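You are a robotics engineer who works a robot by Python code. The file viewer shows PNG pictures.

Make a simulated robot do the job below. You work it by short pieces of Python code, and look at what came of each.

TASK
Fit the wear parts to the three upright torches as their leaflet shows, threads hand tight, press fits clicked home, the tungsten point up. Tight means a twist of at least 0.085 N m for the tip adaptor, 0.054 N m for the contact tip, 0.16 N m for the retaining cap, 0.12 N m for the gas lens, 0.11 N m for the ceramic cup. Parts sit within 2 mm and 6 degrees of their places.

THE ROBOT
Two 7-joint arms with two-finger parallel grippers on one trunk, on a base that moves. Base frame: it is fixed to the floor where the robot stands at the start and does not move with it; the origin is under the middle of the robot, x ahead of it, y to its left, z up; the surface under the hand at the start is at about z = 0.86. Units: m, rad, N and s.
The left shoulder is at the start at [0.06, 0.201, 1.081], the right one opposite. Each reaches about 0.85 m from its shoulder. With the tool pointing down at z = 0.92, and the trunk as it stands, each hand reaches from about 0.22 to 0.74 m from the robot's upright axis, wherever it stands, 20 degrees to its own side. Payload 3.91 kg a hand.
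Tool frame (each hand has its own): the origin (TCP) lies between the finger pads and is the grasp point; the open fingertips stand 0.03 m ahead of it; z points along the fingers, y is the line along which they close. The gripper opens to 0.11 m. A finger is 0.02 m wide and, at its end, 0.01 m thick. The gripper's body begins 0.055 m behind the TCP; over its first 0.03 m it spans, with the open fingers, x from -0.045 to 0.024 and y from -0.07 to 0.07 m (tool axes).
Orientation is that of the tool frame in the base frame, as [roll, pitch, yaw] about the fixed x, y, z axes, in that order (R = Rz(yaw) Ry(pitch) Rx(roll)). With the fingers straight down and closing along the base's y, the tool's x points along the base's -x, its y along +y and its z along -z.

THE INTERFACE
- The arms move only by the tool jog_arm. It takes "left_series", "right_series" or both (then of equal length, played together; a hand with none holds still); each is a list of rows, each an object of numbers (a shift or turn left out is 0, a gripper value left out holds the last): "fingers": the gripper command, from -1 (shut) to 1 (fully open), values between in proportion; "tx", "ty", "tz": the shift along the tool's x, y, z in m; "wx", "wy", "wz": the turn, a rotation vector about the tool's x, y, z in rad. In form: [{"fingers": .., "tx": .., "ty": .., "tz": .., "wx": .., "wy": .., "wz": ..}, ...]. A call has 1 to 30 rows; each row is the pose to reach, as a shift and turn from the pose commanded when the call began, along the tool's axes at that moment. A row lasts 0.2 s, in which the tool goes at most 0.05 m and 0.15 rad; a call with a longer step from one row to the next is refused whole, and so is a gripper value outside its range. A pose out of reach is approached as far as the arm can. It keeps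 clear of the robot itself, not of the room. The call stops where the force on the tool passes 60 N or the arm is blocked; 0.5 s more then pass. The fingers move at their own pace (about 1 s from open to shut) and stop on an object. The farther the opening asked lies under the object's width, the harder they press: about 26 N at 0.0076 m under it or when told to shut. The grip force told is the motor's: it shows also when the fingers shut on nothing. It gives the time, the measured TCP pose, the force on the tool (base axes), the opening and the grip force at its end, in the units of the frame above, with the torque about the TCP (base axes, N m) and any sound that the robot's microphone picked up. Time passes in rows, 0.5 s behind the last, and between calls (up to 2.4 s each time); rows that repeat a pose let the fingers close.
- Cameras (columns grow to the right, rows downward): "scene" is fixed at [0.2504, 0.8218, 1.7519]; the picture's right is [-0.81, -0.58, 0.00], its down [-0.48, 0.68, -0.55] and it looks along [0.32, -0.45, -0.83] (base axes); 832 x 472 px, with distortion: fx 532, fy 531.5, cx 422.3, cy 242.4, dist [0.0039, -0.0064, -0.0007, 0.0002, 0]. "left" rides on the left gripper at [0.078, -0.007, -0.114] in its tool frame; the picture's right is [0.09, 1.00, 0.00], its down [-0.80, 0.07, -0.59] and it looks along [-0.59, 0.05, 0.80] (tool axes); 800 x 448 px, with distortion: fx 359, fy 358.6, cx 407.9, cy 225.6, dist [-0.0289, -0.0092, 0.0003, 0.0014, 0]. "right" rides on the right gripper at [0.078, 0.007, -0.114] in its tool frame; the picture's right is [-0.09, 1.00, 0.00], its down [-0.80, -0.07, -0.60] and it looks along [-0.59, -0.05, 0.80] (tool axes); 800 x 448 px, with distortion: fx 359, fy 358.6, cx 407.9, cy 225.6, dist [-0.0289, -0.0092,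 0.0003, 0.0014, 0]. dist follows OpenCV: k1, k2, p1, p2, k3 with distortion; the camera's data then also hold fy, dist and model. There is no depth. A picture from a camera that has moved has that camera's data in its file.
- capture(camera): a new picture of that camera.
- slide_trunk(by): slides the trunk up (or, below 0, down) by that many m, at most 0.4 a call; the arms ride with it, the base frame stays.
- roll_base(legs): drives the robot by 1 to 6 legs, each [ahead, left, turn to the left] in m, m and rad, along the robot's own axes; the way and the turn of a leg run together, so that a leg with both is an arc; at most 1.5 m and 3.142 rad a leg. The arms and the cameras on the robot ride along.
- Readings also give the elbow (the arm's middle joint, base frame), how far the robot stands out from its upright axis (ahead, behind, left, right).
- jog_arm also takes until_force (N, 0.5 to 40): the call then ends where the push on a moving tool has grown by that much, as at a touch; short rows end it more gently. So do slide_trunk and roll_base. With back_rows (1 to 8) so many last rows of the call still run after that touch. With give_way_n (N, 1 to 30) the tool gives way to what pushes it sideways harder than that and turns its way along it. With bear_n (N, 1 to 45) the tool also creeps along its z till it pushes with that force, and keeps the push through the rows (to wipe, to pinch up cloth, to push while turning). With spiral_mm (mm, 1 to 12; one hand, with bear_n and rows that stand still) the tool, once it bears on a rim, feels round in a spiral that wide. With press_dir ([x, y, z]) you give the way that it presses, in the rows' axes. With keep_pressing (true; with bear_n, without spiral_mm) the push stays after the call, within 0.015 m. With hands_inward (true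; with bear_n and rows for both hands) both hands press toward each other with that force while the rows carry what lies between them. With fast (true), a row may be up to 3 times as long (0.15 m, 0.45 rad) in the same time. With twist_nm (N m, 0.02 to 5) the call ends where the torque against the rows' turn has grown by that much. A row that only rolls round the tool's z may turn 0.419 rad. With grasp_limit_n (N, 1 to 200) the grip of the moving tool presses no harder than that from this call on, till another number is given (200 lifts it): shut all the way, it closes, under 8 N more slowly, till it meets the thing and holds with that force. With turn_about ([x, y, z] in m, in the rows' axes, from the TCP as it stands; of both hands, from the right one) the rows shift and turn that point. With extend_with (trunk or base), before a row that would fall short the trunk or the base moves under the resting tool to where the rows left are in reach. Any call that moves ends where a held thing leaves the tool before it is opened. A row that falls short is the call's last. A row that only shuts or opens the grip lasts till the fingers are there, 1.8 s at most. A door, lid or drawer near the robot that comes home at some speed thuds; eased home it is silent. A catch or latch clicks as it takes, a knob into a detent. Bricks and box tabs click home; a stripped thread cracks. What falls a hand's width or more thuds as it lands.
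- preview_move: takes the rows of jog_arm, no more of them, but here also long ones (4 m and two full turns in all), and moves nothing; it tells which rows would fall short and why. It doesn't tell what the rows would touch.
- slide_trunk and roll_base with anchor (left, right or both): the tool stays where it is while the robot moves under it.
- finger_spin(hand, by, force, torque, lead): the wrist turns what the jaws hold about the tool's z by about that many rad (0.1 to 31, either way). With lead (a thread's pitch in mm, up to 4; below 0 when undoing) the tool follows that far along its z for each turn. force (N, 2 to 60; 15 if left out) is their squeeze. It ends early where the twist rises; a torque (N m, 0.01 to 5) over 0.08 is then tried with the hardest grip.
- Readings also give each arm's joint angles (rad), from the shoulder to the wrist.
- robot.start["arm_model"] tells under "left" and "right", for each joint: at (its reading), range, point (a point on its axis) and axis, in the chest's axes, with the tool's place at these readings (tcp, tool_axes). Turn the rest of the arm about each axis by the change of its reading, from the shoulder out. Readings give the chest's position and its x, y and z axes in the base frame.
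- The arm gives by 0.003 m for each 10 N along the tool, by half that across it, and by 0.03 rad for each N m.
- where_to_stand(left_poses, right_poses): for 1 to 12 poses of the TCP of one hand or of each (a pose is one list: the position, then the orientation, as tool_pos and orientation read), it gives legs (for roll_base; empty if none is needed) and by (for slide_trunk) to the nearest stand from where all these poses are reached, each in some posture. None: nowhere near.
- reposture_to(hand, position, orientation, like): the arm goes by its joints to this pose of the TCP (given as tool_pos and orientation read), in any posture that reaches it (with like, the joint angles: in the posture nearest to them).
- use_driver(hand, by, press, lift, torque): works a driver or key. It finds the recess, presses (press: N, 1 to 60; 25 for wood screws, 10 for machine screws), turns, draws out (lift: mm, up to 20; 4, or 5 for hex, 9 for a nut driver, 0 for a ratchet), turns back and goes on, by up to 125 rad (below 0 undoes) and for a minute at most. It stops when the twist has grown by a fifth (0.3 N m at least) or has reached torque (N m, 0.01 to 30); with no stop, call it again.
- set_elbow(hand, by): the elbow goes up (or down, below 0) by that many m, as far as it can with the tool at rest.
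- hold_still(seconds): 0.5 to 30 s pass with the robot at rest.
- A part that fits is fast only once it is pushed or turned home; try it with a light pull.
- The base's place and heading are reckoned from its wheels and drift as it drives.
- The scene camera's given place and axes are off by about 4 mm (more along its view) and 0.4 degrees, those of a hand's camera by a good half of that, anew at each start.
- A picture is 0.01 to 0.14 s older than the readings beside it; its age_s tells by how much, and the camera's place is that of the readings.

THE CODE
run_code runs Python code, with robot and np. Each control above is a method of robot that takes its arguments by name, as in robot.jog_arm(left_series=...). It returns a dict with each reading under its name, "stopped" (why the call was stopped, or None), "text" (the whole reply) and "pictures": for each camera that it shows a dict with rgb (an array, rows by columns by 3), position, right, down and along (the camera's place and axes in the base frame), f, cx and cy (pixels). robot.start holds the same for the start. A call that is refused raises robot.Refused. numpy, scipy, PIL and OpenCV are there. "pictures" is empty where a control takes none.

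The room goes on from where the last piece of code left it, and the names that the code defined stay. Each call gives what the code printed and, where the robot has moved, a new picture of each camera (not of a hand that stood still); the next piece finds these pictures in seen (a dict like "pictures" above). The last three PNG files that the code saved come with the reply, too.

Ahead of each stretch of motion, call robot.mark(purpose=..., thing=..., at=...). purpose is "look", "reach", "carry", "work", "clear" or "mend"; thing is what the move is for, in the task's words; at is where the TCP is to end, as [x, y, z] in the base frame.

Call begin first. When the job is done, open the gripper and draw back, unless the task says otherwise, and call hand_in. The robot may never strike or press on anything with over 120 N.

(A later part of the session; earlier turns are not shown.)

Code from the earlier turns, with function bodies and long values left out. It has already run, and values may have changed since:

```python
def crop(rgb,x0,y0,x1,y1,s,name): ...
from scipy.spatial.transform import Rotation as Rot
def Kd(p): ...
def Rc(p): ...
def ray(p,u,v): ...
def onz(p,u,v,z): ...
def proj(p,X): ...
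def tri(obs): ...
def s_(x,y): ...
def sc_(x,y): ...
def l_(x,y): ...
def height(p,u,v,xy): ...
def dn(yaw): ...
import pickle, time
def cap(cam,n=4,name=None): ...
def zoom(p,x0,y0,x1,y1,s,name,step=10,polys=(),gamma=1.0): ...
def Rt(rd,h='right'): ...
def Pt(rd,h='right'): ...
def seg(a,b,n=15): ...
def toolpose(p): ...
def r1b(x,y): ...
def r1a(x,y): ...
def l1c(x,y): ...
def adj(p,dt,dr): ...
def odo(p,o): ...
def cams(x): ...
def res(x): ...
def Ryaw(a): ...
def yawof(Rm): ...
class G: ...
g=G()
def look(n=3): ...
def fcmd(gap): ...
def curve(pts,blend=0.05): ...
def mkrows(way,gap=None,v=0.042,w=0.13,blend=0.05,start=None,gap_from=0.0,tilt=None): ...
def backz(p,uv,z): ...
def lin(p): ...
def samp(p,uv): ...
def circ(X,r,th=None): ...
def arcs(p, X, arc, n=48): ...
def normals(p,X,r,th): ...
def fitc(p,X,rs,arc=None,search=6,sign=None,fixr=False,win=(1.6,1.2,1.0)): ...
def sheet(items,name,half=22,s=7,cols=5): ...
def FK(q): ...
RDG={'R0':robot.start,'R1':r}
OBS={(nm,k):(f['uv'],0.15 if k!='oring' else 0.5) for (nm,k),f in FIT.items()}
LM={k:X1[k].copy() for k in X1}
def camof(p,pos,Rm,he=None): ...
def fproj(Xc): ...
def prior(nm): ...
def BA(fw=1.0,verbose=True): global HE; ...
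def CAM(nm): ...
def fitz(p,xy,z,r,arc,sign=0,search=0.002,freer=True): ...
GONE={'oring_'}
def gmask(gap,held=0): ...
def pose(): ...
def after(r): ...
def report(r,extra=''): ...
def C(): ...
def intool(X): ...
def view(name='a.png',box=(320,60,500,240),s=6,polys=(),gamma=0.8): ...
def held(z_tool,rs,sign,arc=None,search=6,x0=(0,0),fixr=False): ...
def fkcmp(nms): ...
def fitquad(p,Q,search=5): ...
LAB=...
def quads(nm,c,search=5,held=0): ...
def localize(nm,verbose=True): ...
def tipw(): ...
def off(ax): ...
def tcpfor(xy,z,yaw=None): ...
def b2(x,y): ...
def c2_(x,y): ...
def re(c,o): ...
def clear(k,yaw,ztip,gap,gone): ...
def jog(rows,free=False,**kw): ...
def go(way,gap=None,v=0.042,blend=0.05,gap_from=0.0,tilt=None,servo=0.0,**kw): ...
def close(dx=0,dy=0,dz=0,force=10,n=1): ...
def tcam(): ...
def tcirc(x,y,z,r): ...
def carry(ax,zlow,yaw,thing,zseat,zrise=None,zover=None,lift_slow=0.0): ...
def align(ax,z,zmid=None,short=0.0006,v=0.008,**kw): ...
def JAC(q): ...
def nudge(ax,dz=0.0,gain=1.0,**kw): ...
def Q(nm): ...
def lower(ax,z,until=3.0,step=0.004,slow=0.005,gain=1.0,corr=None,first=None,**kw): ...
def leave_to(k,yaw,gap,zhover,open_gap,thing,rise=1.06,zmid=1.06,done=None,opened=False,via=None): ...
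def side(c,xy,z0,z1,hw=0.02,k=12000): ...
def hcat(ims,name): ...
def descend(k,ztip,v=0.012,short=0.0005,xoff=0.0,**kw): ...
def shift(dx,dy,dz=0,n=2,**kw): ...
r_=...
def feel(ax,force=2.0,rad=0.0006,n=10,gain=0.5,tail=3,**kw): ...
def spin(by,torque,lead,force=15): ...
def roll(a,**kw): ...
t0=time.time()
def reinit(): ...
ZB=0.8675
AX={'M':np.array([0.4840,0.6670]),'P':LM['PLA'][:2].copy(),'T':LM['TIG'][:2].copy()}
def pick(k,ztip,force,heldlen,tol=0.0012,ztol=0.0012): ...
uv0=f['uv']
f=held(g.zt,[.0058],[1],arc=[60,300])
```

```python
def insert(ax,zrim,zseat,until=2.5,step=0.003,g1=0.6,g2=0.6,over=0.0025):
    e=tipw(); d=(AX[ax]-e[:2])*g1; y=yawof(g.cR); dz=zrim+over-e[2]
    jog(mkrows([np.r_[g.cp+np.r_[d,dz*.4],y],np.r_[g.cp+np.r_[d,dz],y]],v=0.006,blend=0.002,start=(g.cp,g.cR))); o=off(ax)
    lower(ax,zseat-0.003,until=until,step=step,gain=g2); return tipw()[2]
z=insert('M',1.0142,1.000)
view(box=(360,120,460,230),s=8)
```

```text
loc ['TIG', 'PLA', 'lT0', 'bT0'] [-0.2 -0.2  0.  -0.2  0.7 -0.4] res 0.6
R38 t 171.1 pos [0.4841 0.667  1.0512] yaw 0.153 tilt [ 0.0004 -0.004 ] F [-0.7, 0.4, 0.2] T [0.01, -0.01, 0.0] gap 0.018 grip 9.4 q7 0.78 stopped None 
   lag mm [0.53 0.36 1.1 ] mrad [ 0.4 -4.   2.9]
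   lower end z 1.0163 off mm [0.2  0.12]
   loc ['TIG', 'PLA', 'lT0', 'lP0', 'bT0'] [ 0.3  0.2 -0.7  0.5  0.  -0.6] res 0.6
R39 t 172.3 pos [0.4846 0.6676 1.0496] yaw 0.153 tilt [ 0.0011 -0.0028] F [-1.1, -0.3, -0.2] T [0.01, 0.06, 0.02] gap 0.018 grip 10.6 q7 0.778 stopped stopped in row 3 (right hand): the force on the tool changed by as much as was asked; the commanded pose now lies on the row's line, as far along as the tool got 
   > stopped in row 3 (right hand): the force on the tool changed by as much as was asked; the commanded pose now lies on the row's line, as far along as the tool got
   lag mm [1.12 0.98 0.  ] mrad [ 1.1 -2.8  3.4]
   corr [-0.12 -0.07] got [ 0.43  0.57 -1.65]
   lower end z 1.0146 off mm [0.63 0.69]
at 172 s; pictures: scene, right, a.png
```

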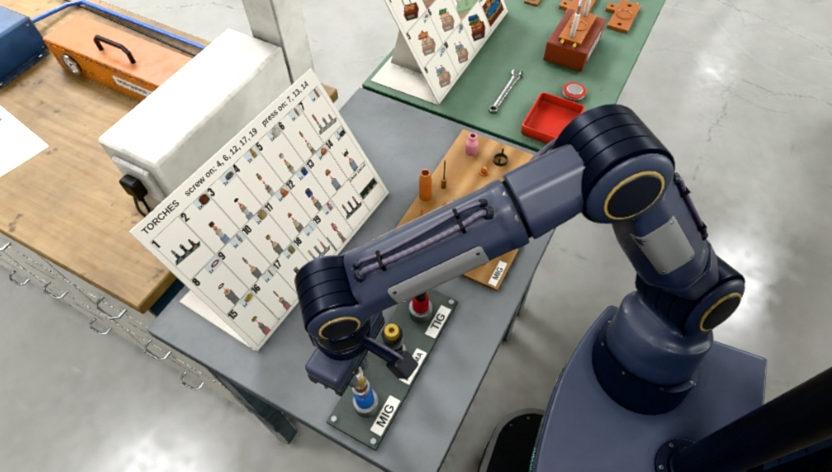

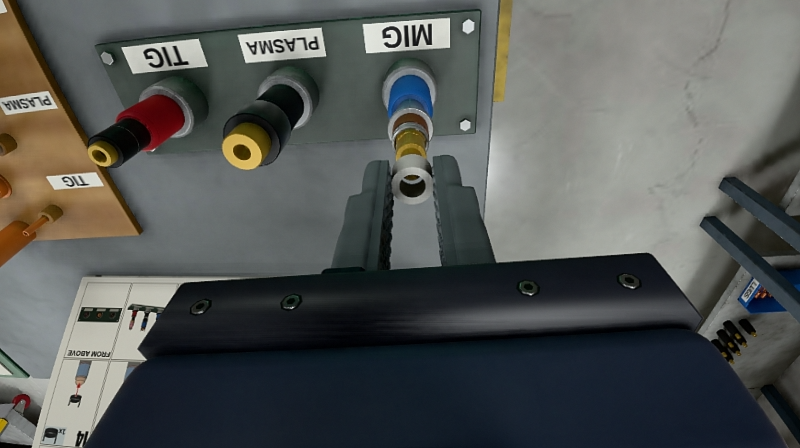

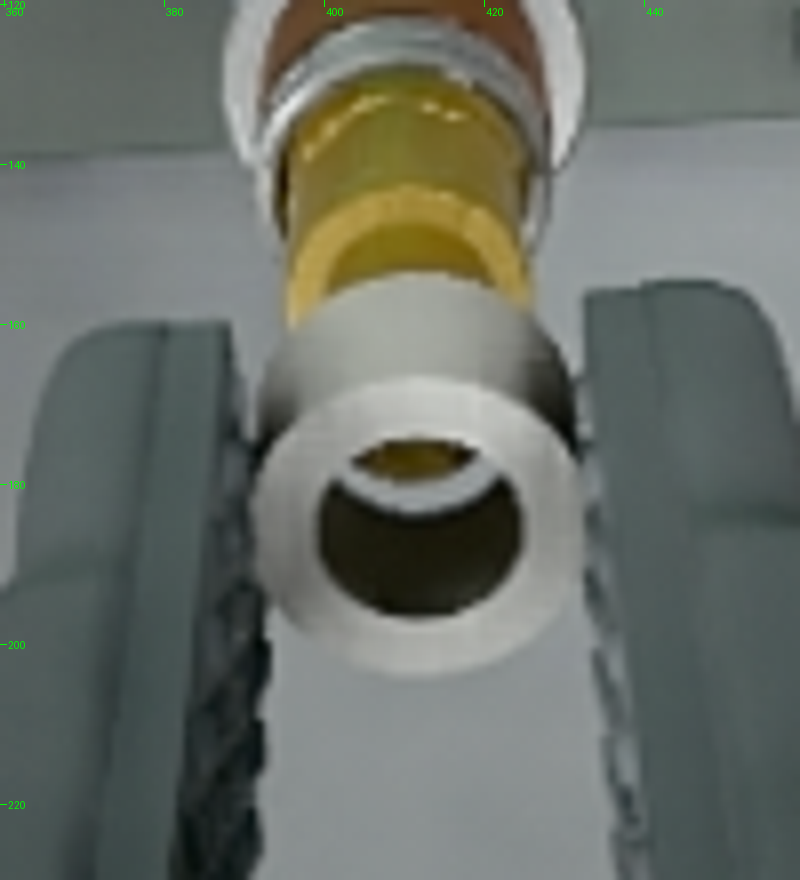

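```python
feel('M',2.5,0.0004,n=6,gain=0.9,tail=3)
view(box=(360,120,460,230),s=8)
```

```text
loc ['TIG', 'PLA', 'lT0', 'lP0', 'bT0'] [-0.4 -0.  -0.6  0.  -0.4  1.7] res 0.5
R40 t 174.6 pos [0.4837 0.6666 1.0408] yaw 0.153 tilt [ 0.0011 -0.0036] F [-0.2, 0.3, -0.4] T [0.04, 0.03, 0.0] gap 0.018 grip 9.7 q7 0.78 stopped None 
   > right_mean force: [0.19, 0.18, 0.03]
   lag mm [0.75 0.58 0.  ] mrad [ 1.1 -3.6  3.2]
   got [-0.91 -1.02 -8.77]
   lower end z 1.0059 off mm [-0.28 -0.33]
at 175 s; pictures: scene, right, a.png
```

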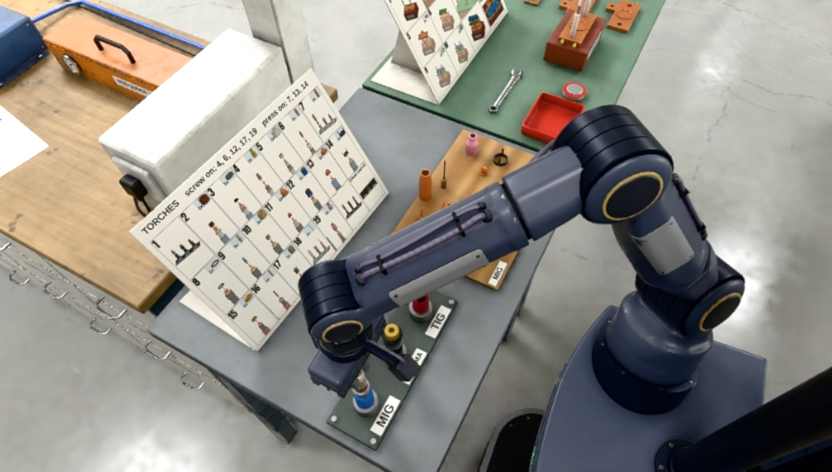

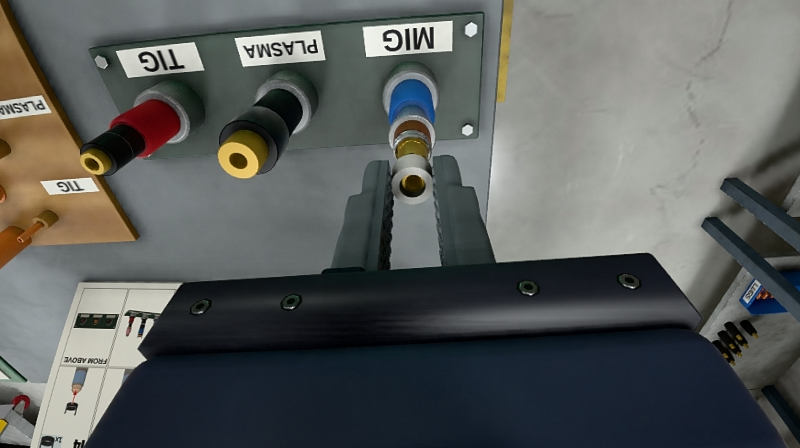

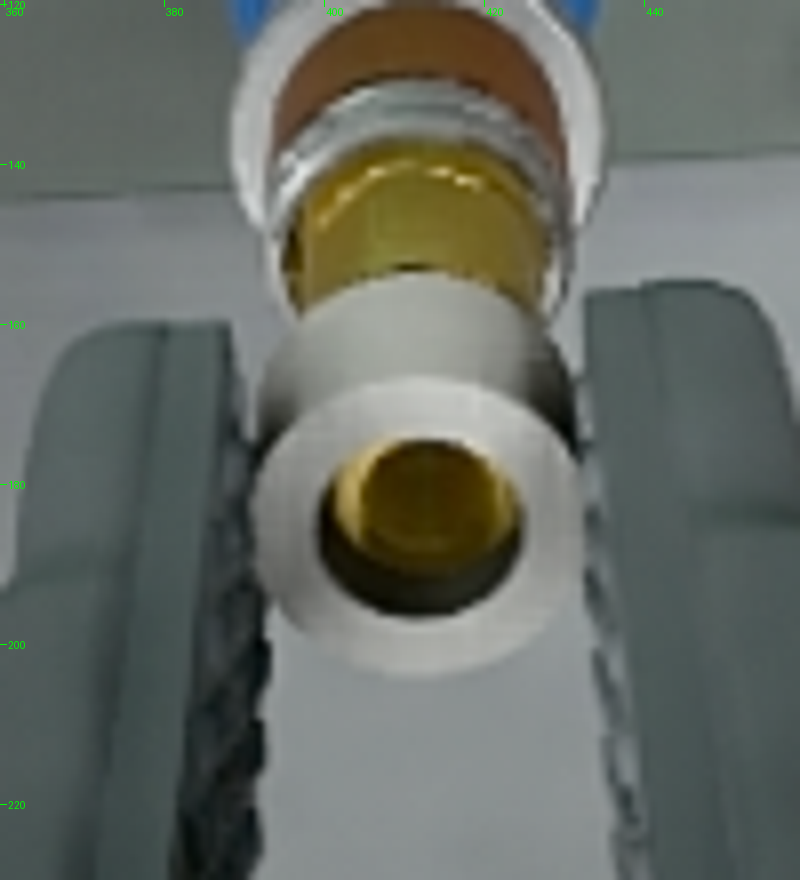

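```python
lower('M',0.997,until=2.5,step=0.002,gain=0.3)
def retri(k,obs):
    X,e=tri(obs); LM[k]=X; print(k,np.round(X,4),np.abs(e).max())
c34,c36,c17,c18=[CAM(n) for n in ('R34','R36','R17','R18')]; c0,c1,c2=[CAM(n) for n in ('R0','R1','R2')]
f1=fitc(c34,LM['ctip'],[.003],sign=[0],search=4); f2=fitc(c36,LM['ctip'],[.003],sign=[0],search=4)
retri('ctip',[b2(365,383),re(c0,r_(826,472)),re(c1,r1b(255,376)),(c34,*f1['uv']),(c36,*f2['uv'])])
hcat([side(CAM(n),LM['ctip'],0.858,0.908,0.013) for n in ('R1','R6','R12','R36')],'a.png')
hcat([side(CAM(n),LM['electrode'],0.858,0.910,0.013) for n in ('R1','R6','R12','R21')],'b.png')
hcat([side(CAM(n),LM['mnoz'],0.855,0.955,0.018,k=9000) for n in ('R1','R21','R26','R33')],'c.png')
```

```text
loc ['TIG', 'PLA', 'collet', 'lT0', 'bT0'] [-0.2  0.1  0.  -0.2 -1.   1.4] res 0.8
R41 t 176.3 pos [0.4839 0.6665 1.0355] yaw 0.153 tilt [ 0.0007 -0.0041] F [-0.2, -0.4, 0.1] T [0.01, 0.0, 0.02] gap 0.018 grip 9.6 q7 0.782 stopped stopped in row 6 (right hand): the force on the tool changed by as much as was asked; the commanded pose now lies on the row's line, as far along as the tool got 
   > stopped in row 6 (right hand): the force on the tool changed by as much as was asked; the commanded pose now lies on the row's line, as far along as the tool got
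   lag mm [0.93 0.44 0.  ] mrad [ 0.7 -4.1  2.7]
   corr [0.08 0.1 ] got [ 0.28 -0.05 -5.32]
   lower end z 1.0006 off mm [-0.   -0.38]
Traceback (most recent call last):
  File "code59", line 7, in <module>
    retri('ctip',[b2(365,383),re(c0,r_(826,472)),re(c1,r1b(255,376)),(c34,*f1['uv']),(c36,*f2['uv'])])
                                    ~~^^^^^^^^^
TypeError: 'float' object is not callable
at 176 s; pictures: scene, right
```

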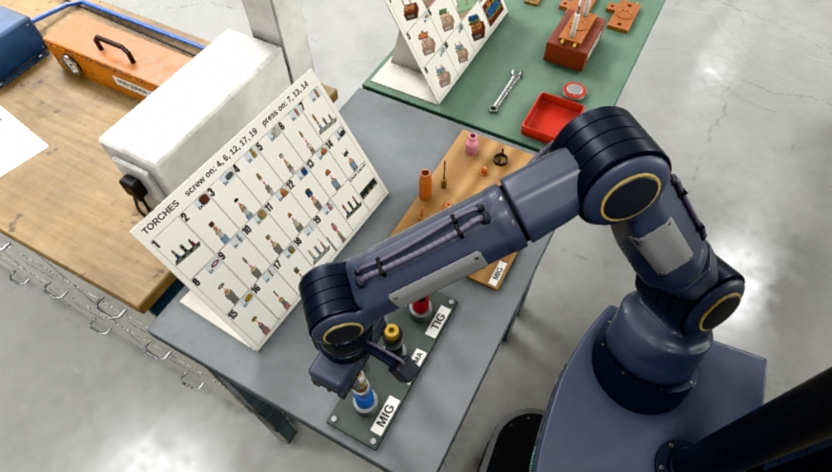

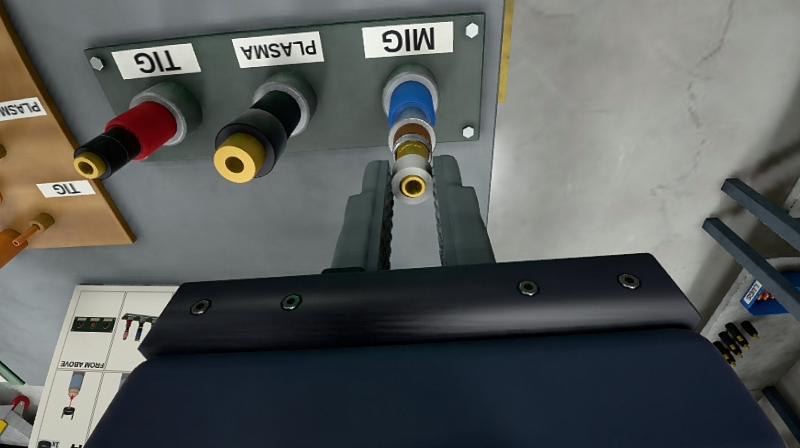

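```python
def r0b(x,y): return (c0,390+x/5-.5,50+y/5-.5)
retri('ctip',[b2(365,383),r0b(826,472),re(c1,r1b(255,376)),(c34,*f1['uv']),(c36,*f2['uv'])])
hcat([side(CAM(n),LM['ctip'],0.858,0.908,0.013) for n in ('R1','R6','R12','R36')],'a.png')
hcat([side(CAM(n),LM['electrode'],0.858,0.910,0.013) for n in ('R1','R6','R12','R21')],'b.png')
hcat([side(CAM(n),LM['mnoz'],0.855,0.955,0.018,k=9000) for n in ('R1','R21','R26','R33')],'c.png')
```

```text
ctip [0.4856 0.1883 0.8996] 0.4
at 176 s; pictures: a.png, b.png, c.png
```

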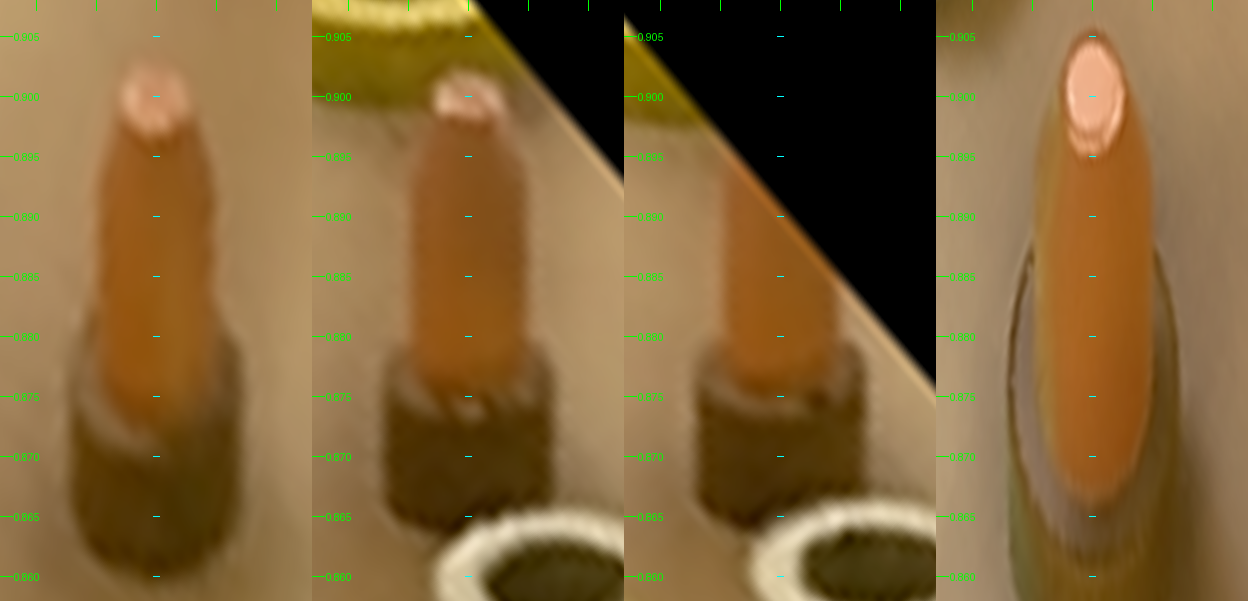

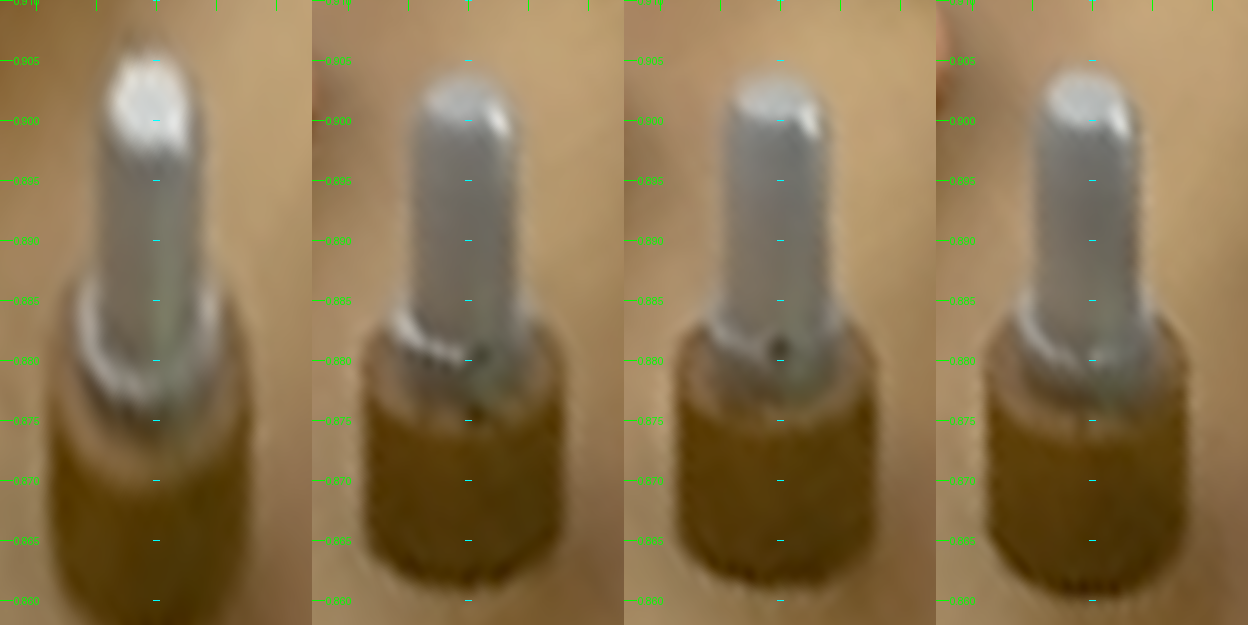

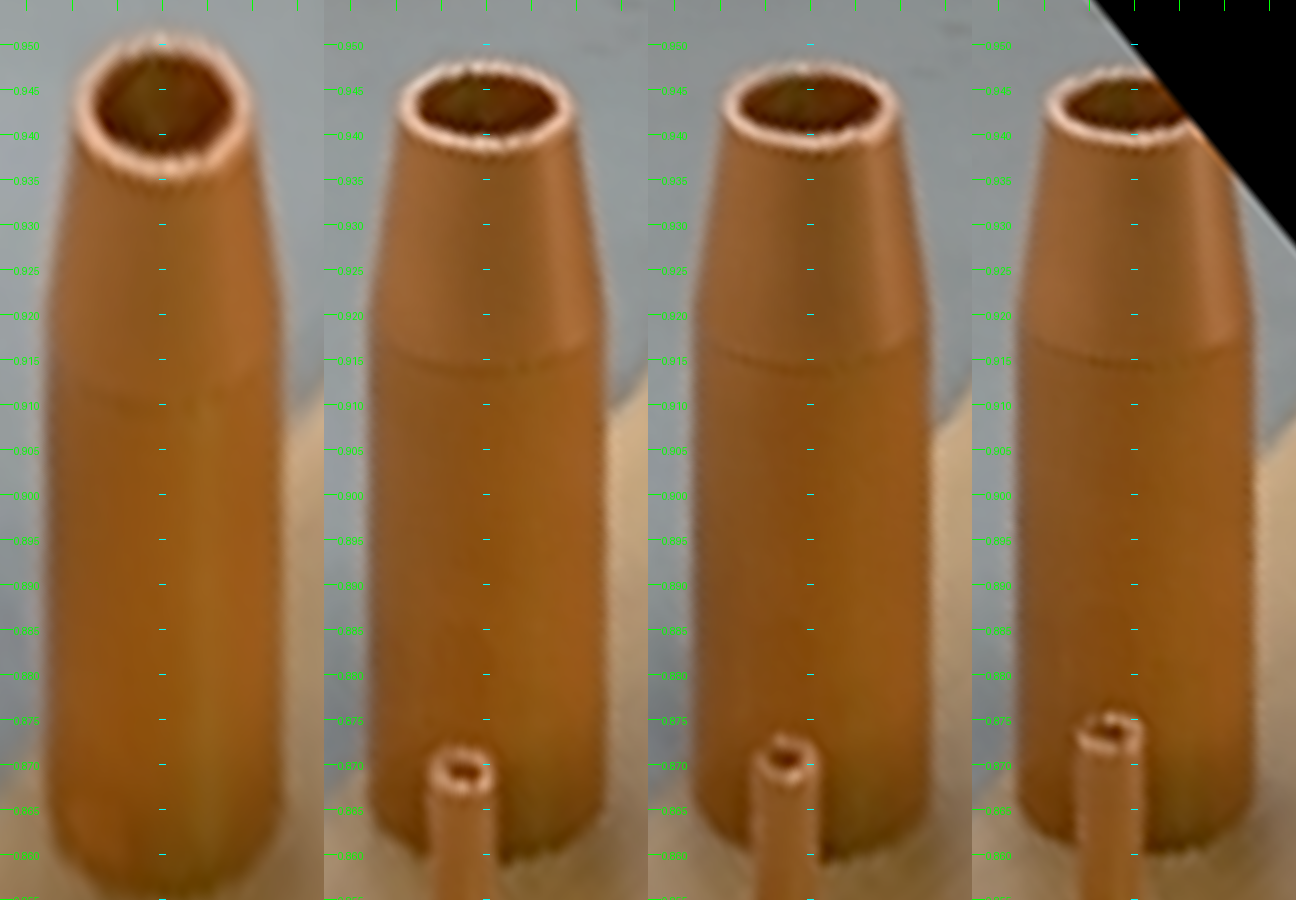

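```python
leave_to('ctip',-0.6,0.022,0.8996+0.03+0.012,0.029,'contact tip (step 6)',rise=1.085,zmid=1.045,done='white diffuser')
c=C(); f=fitc(c,LM['ctip'],[.0029],sign=[0],search=3); print(f['X'],f['r'])
view(box=(370,110,450,200),s=10,polys=[f['pts'],proj(c,circ(np.r_[LM['ctip'][:2],0.877],.0049))[::2]])
```

```text
loc ['lens', 'swirl', 'shield', 'cap', 'collet'] [-0.6 -0.4 -0.2  0.2 -1.2  1.3] res 0.9
R42 t 181.5 pos [0.4879 0.192  0.9379] yaw -0.599 tilt [ 0.0033 -0.0015] F [0.0, 1.4, -0.4] T [0.01, -0.02, 0.01] gap 0.0218 grip 0.0 q7 0.398 stopped None 
   lag mm [ 2.26  3.72 -3.66] mrad [ 3.3 -1.5  1.4]
   err mm [ 2.26  3.72 -3.66] rows 16
[0.48569045 0.18824304 0.89960663] [0.00249863]
at 182 s; pictures: scene, right, a.png
```

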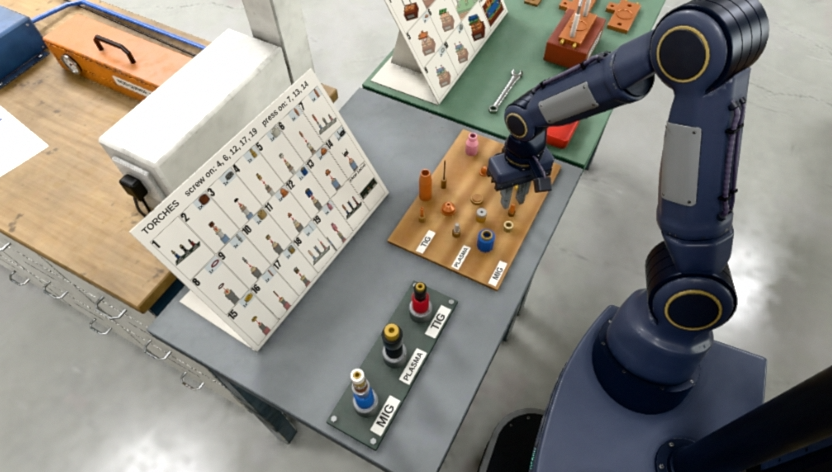

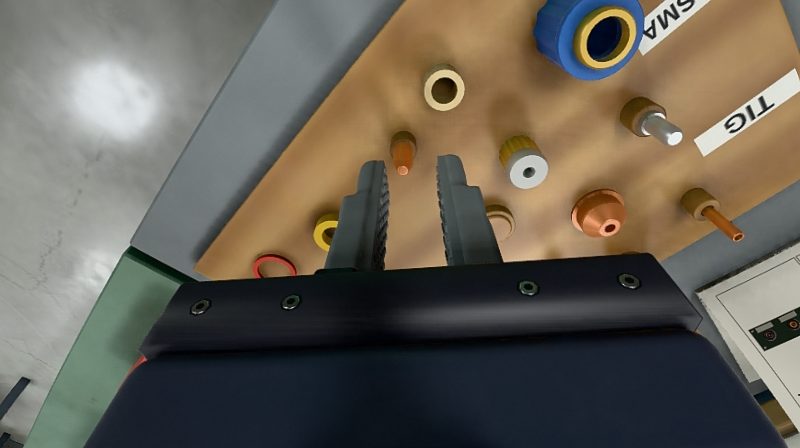

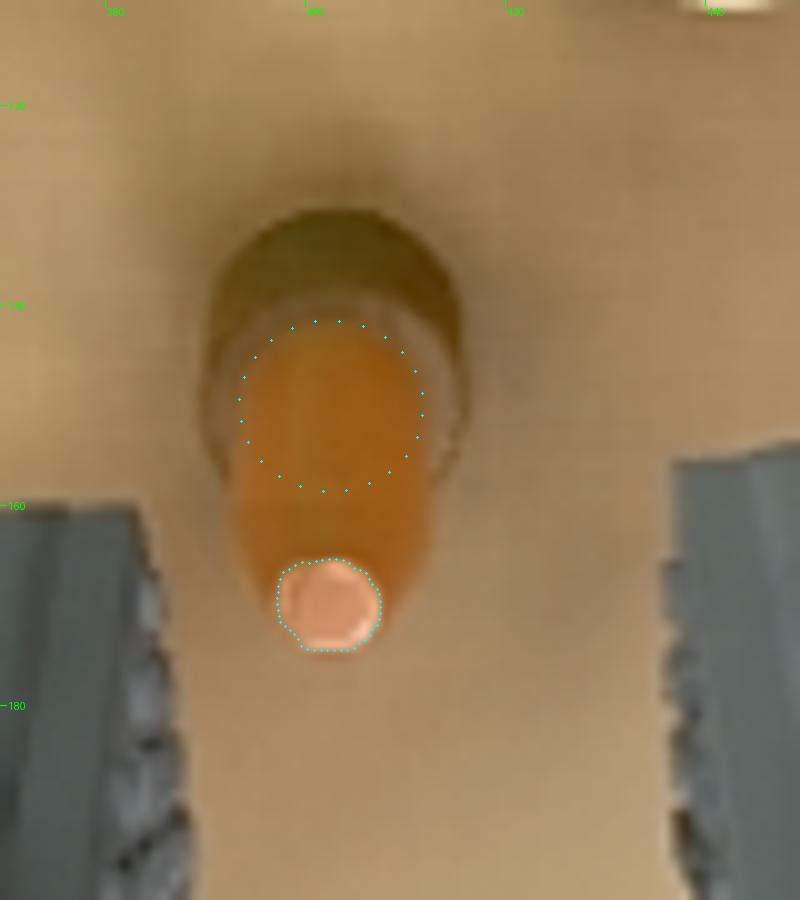

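```python
g.cR=Rot.from_rotvec([0.004,0,0.002]).as_matrix()@g.cR; g.cp=pose()[0].copy(); g.tilt0=np.array([0.003,0.001])
_mk=mkrows
def mkrows(way,gap=None,v=0.042,w=0.13,blend=0.05,start=None,gap_from=0.0,tilt=None): return _mk(way,gap,v,w,blend,start,gap_from,g.tilt0 if tilt is None else tilt)
LM['ctip'][:2]=f['X'][:2]
t=descend('ctip',0.8803)
```

```text
loc ['lens', 'swirl', 'cap', 'collet'] [-0.1 -0.4  0.2  0.8 -1.5  0.3] res 1.0
R43 t 182.8 pos [0.4839 0.1878 0.9121] yaw -0.599 tilt [ 0.0034 -0.0017] F [0.5, -0.4, 0.6] T [-0.01, 0.02, 0.03] gap 0.0218 grip 0.0 q7 0.325 stopped None 
   lag mm [-2.01 -0.83  1.8 ] mrad [ 0.4 -2.7 -1.1]
   part in tool [-1.24  1.28 12.5 ] tips z 0.8821
at 183 s; pictures: scene, right
```

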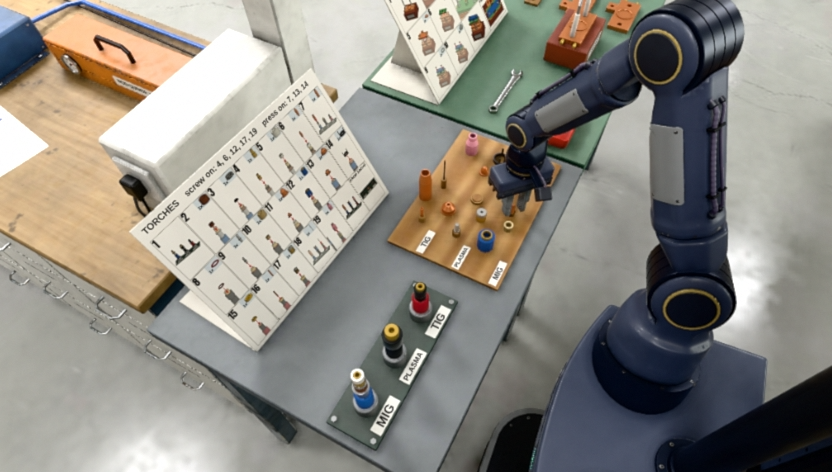

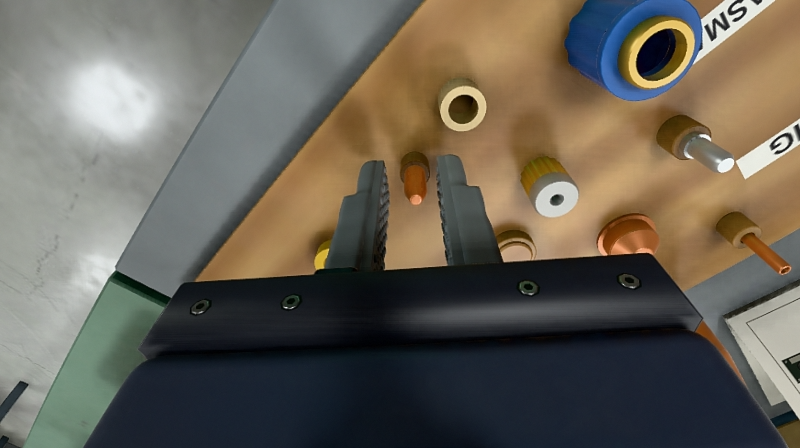

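```python
GONE.add('ctip'); g.held=0.014
close(t[0]*.8,t[1]*.8,0.0013,force=13)
g.zt=pose()[0][2]-LM['ctip'][2]; g.zb=pose()[0][2]-ZB; zsh=pose()[0][2]-0.877; print(g.zt,zsh,g.zb,np.round(intool(LM['ctip'])*1e3,2))
f=held(g.zt,[.0025],[0]); uv0=f['uv']; view(box=(380,140,450,220),s=10,polys=[f['pts'],tcirc(*f['t'][:2],zsh,.0049)])
```

```text
loc ['lens', 'swirl', 'cap'] [ 0.1 -0.2 -0.1 -0.2 -0.1 -0.3] res 0.4
R44 t 184.2 pos [0.486  0.188  0.9116] yaw -0.600 tilt [0.0016 0.0016] F [0.6, -0.2, -0.1] T [-0.02, -0.02, 0.0] gap 0.0089 grip 13.2 q7 0.326 stopped None 
   > right_mean force: [0.61, -0.52, 0.12]
   lag mm [-1.07 -0.79  2.3 ] mrad [-1.4  0.6 -1.7]
0.011964501273243444 0.03457113502830267 0.04407113502830262 [ 0.3   0.   11.97]
   held [ 0.63 -0.16 11.96] r [2.47] rms 0.1 43
at 184 s; pictures: scene, right, a.png
```

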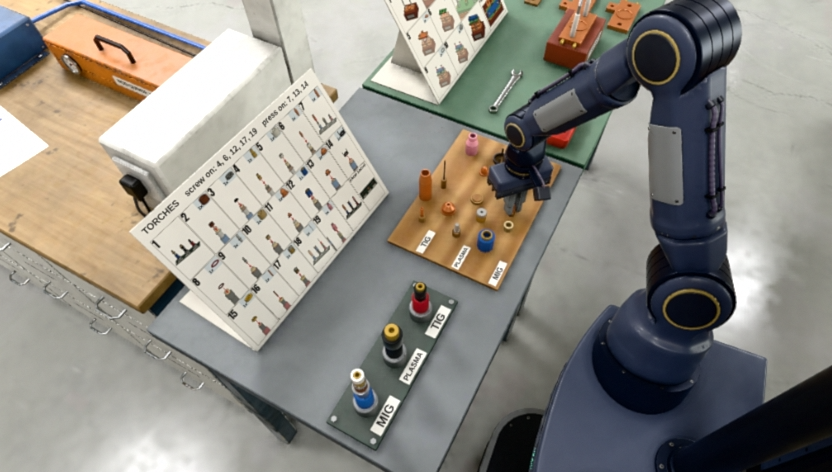

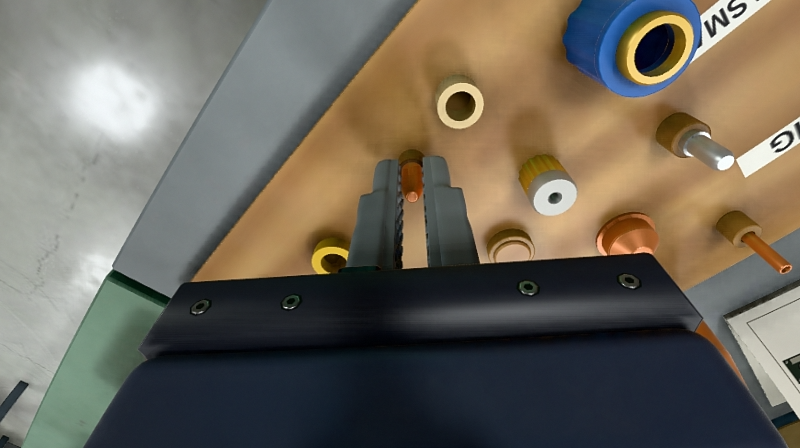

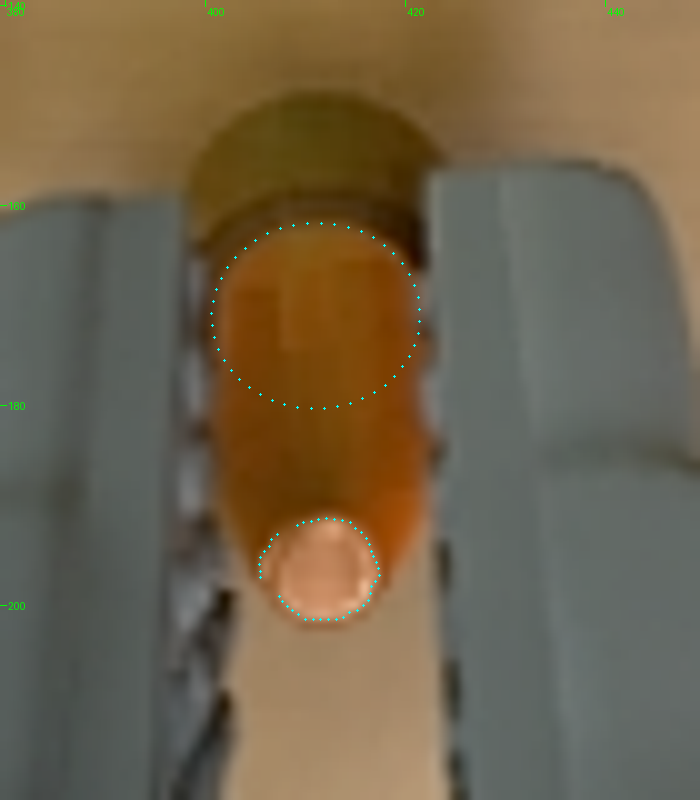

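```python
def lift(h,slow=0.012,**kw):
    ds=[];d=0;st=0.002
    while d<h-1e-6:
        st=0.004 if d<slow else min(st*2,0.025); st=0.002 if not ds else st
        d=min(h,d+st); ds.append(d)
    return jog([dict(zip(('tx','ty','tz'),map(float,g.cR.T@[0,0,d]))) for d in ds],free=True,**kw)
robot.mark(purpose='carry',thing='contact tip into the tip adaptor',at=[0.484,0.667,1.052])
lift(0.045)
f=held(g.zt,[.0025],[0]); print(f['uv']-uv0); view(box=(380,130,450,210),s=10,polys=[f['pts'],tcirc(*f['t'][:2],zsh,.0049)[::2],tcirc(*f['t'][:2],zsh+0.009,.003)[::2]])
```

```text
loc ['lens', 'swirl', 'shield', 'collet', 'oring', 'bT0'] [-0.5 -0.4  0.2  0.8  0.1  0.9] res 1.1
R45 t 186.1 pos [0.4849 0.1858 0.9559] yaw -0.599 tilt [0.003  0.0019] F [-0.8, 0.6, -0.3] T [0.01, -0.03, 0.0] gap 0.0089 grip 13.7 q7 0.391 stopped None 
   lag mm [-2.1  -2.99  1.62] mrad [ 0.   0.9 -1. ]
   held [ 0.51 -0.2  11.96] r [2.58] rms 0.11 45
[-0.07253503  0.2391027 ]
at 186 s; pictures: scene, right, a.png
```

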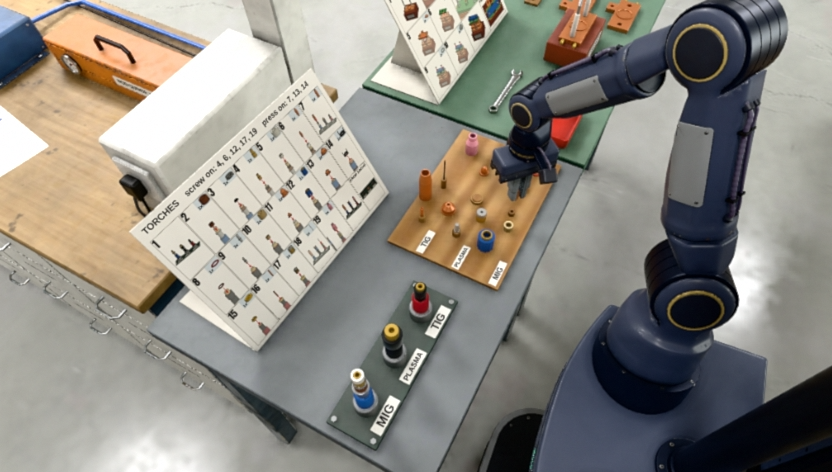

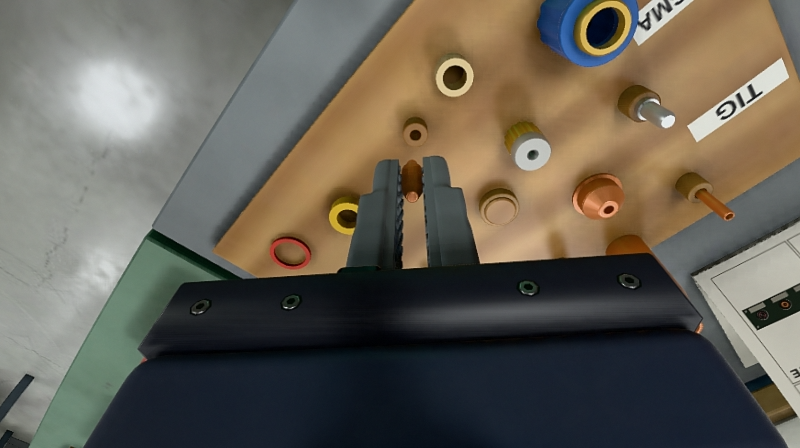

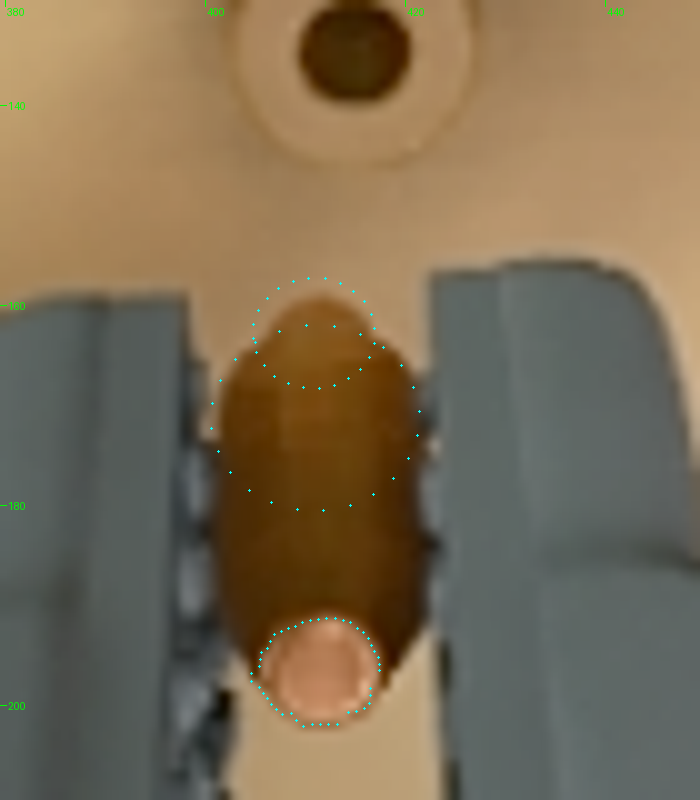

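```python
g.tip=np.array([0.0004,-0.0001,zsh+0.008]); g.cp=g.cp+0.7*(pose()[0]-g.cp)
carry('M',1.027,0.45,'contact tip into the tip adaptor',1.006,zrise=1.06)
f=held(g.zt,[.0025],[0]); print(f['uv']-uv0)
c=C(); view(box=(380,120,450,210),s=10,polys=[f['pts'],proj(c,circ(np.r_[AX['M'],1.0142],.0037))[::2],proj(c,circ(tipw(),.0027))[::2]])
```

```text
loc ['TIG', 'PLA'] [-0.3  0.1 -0.1  0.3  0.3 -0.7] res 0.2
R46 t 190.5 pos [0.4867 0.6697 1.0704] yaw 0.447 tilt [-0.0019  0.0014] F [-0.3, -0.3, 0.2] T [-0.01, 0.0, 0.0] gap 0.0089 grip 13.2 q7 0.503 stopped None 
   lag mm [2.36 2.44 0.88] mrad [-4.9  0.4 -3.5]
   err mm [2.36 2.44 0.88] rows 16
   lower end z 1.0279 off mm [2.3  2.37]
   held [ 0.62 -0.12 11.96] r [2.26] rms 0.17 43
[0.09644326 0.00517028]
at 190 s; pictures: scene, right, a.png
```

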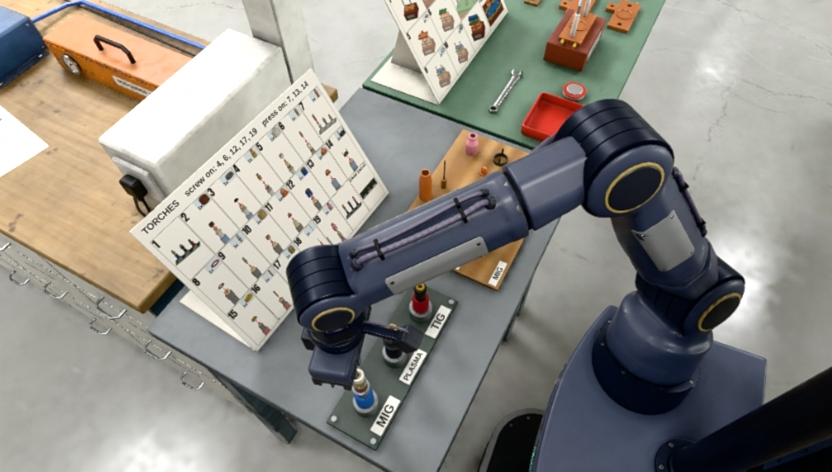

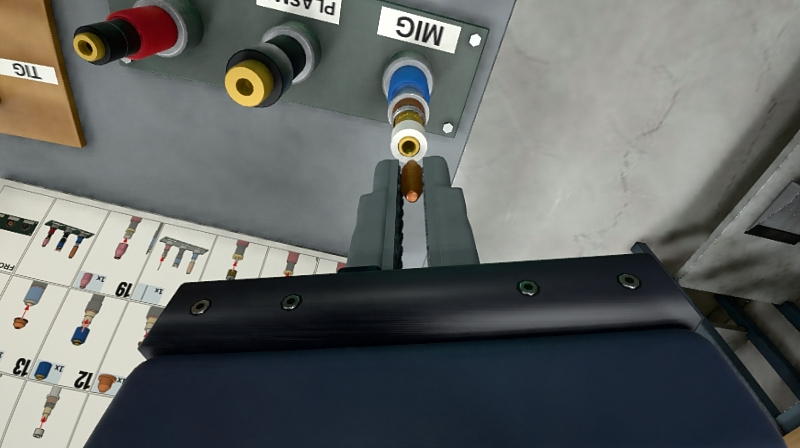

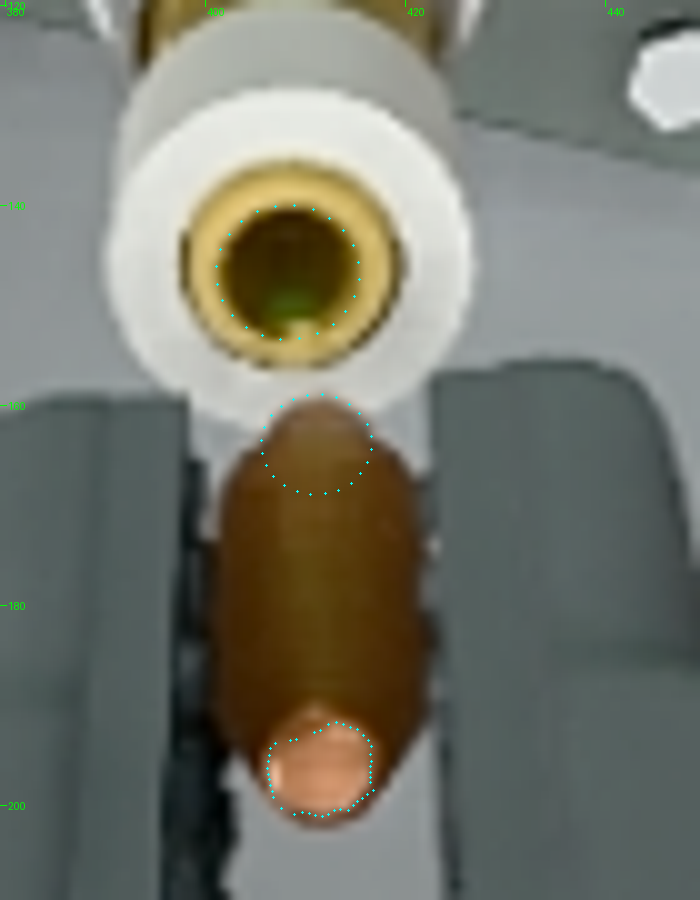

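```python
import inspect
def quads(nm,c,search=5,held=0):
    m=gmask(RDG[nm]['right_finger_gap'],held); got=[];it=[]
    for k in LAB:
        Q_=np.array([LM[k+str(i)] for i in range(4)]); xc=(Q_-c['position'])@Rc(c)
        if xc[:,2].min()<.08 or np.abs(xc[:,0]/xc[:,2]).max()>1.3 or np.abs(xc[:,1]/xc[:,2]).max()>.8: continue
        uv=np.int32(proj(c,Q_).round())
        if uv.min()<3 or uv[:,0].max()>796 or uv[:,1].max()>444 or m[uv[:,1],uv[:,0]].any(): continue
        f=fitquad(c,Q_,search)
        if f is None or f['worst']>0.22: continue
        dd=f['uvs']-proj(c,Q_)
        if np.abs(dd-dd.mean(0)).max()>1.2: continue
        for i in range(4): OBS[nm,k+str(i)]=(f['uvs'][i],0.25); got.append(k+str(i))
        it.append((nm+k,c,f))
    return got,it
def approach(ax,z,gain=0.75,v=0.006):
    e=tipw(); d=(AX[ax]-e[:2])*gain; y=yawof(g.cR); dz=z-e[2]
    jog(mkrows([np.r_[g.cp+np.r_[d,dz*.4],y],np.r_[g.cp+np.r_[d,dz],y]],v=v,blend=0.002,start=(g.cp,g.cR))); return off(ax)
g.tip=np.array([0.0003,0.0,zsh+0.008])
approach('M',1.0165,gain=0.8)
c=C(); view(box=(380,120,450,210),s=10,polys=[proj(c,circ(np.r_[AX['M'],1.0142],.0051))[::2],proj(c,circ(tipw(),.0027))[::2]])
```

```text
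loc ['TIG', 'PLA', 'lM0'] [ 0.3  0.3 -0.3  0.4  0.1  1.4] res 0.6
R47 t 191.4 pos [0.4838 0.6661 1.0587] yaw 0.446 tilt [-0.002   0.0021] F [-0.2, 0.4, -0.3] T [0.0, 0.01, 0.02] gap 0.0089 grip 13.3 q7 0.506 stopped None 
   lag mm [1.02 0.43 0.38] mrad [-5.   1.1 -3.6]
   lower end z 1.0161 off mm [-0.54 -1.15]
at 191 s; pictures: scene, right, a.png
```

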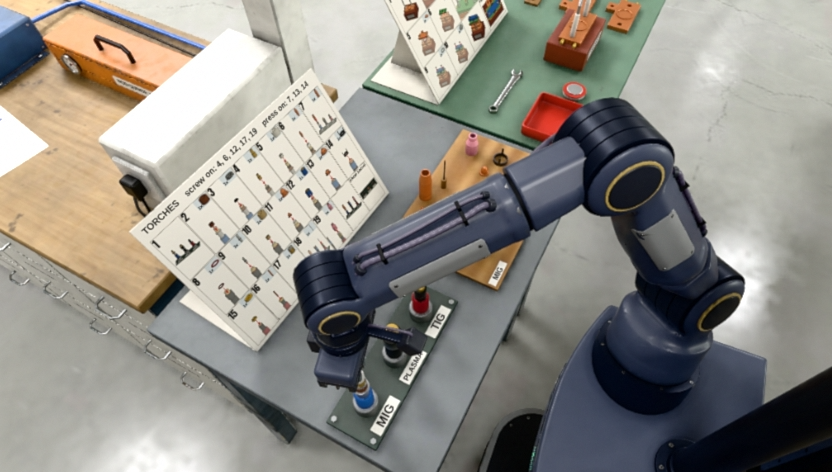

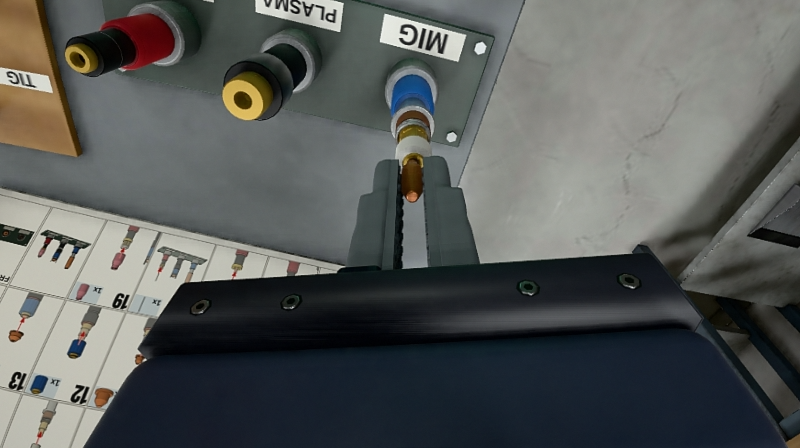

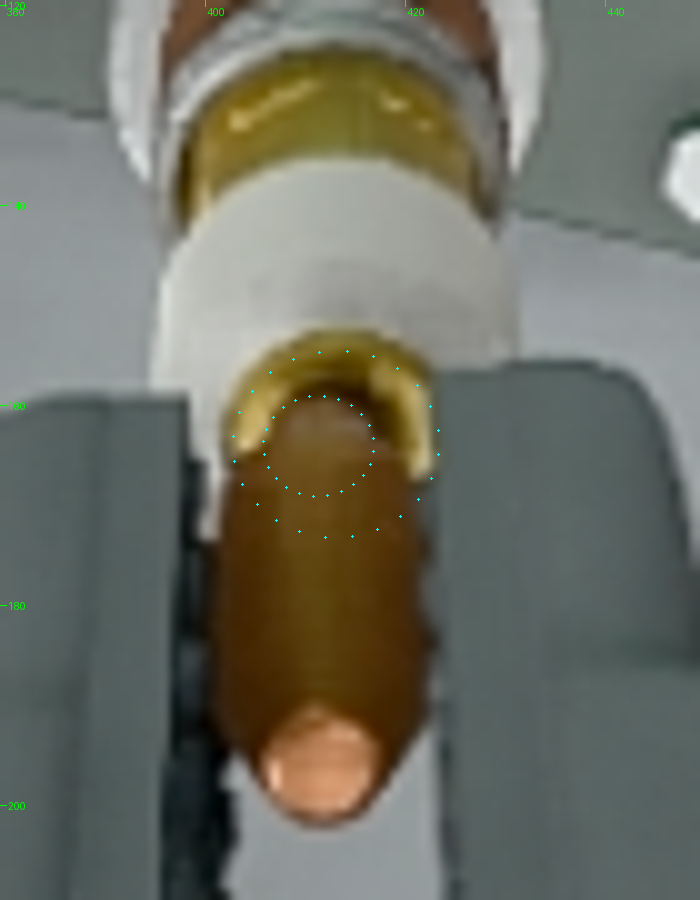

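```python
robot.mark(purpose='work',thing='contact tip into the tip adaptor',at=[0.484,0.667,1.053])
feel('M',2.5,0.0004,n=5,gain=0.75,tail=3)
f=held(g.zt,[.0025],[0]); print(f['uv']-uv0)
c=C(); view(box=(380,120,450,210),s=10,polys=[proj(c,circ(np.r_[AX['M'],1.0142],.0051))[::2]])
```

```text
loc ['TIG', 'PLA', 'lM0'] [-0.2 -1.   0.8 -1.1  0.3 -0.2] res 1.2
R48 t 193.2 pos [0.4845 0.6674 1.054 ] yaw 0.446 tilt [-0.0003  0.0017] F [0.6, 1.1, 3.7] T [0.02, 0.03, 0.0] gap 0.0089 grip 13.8 q7 0.506 stopped None 
   > right_mean force: [0.86, 2.12, 3.78]
   lag mm [1.34 0.88 0.  ] mrad [-3.3  0.7 -3.6]
   got [ 0.74  1.38 -4.72]
   lower end z 1.0114 off mm [0.19 0.23]
   held [ 0.82 -0.08 11.96] r [2.23] rms 0.14 44
[ 0.15564241 -0.39833572]
at 193 s; pictures: scene, right, a.png
```

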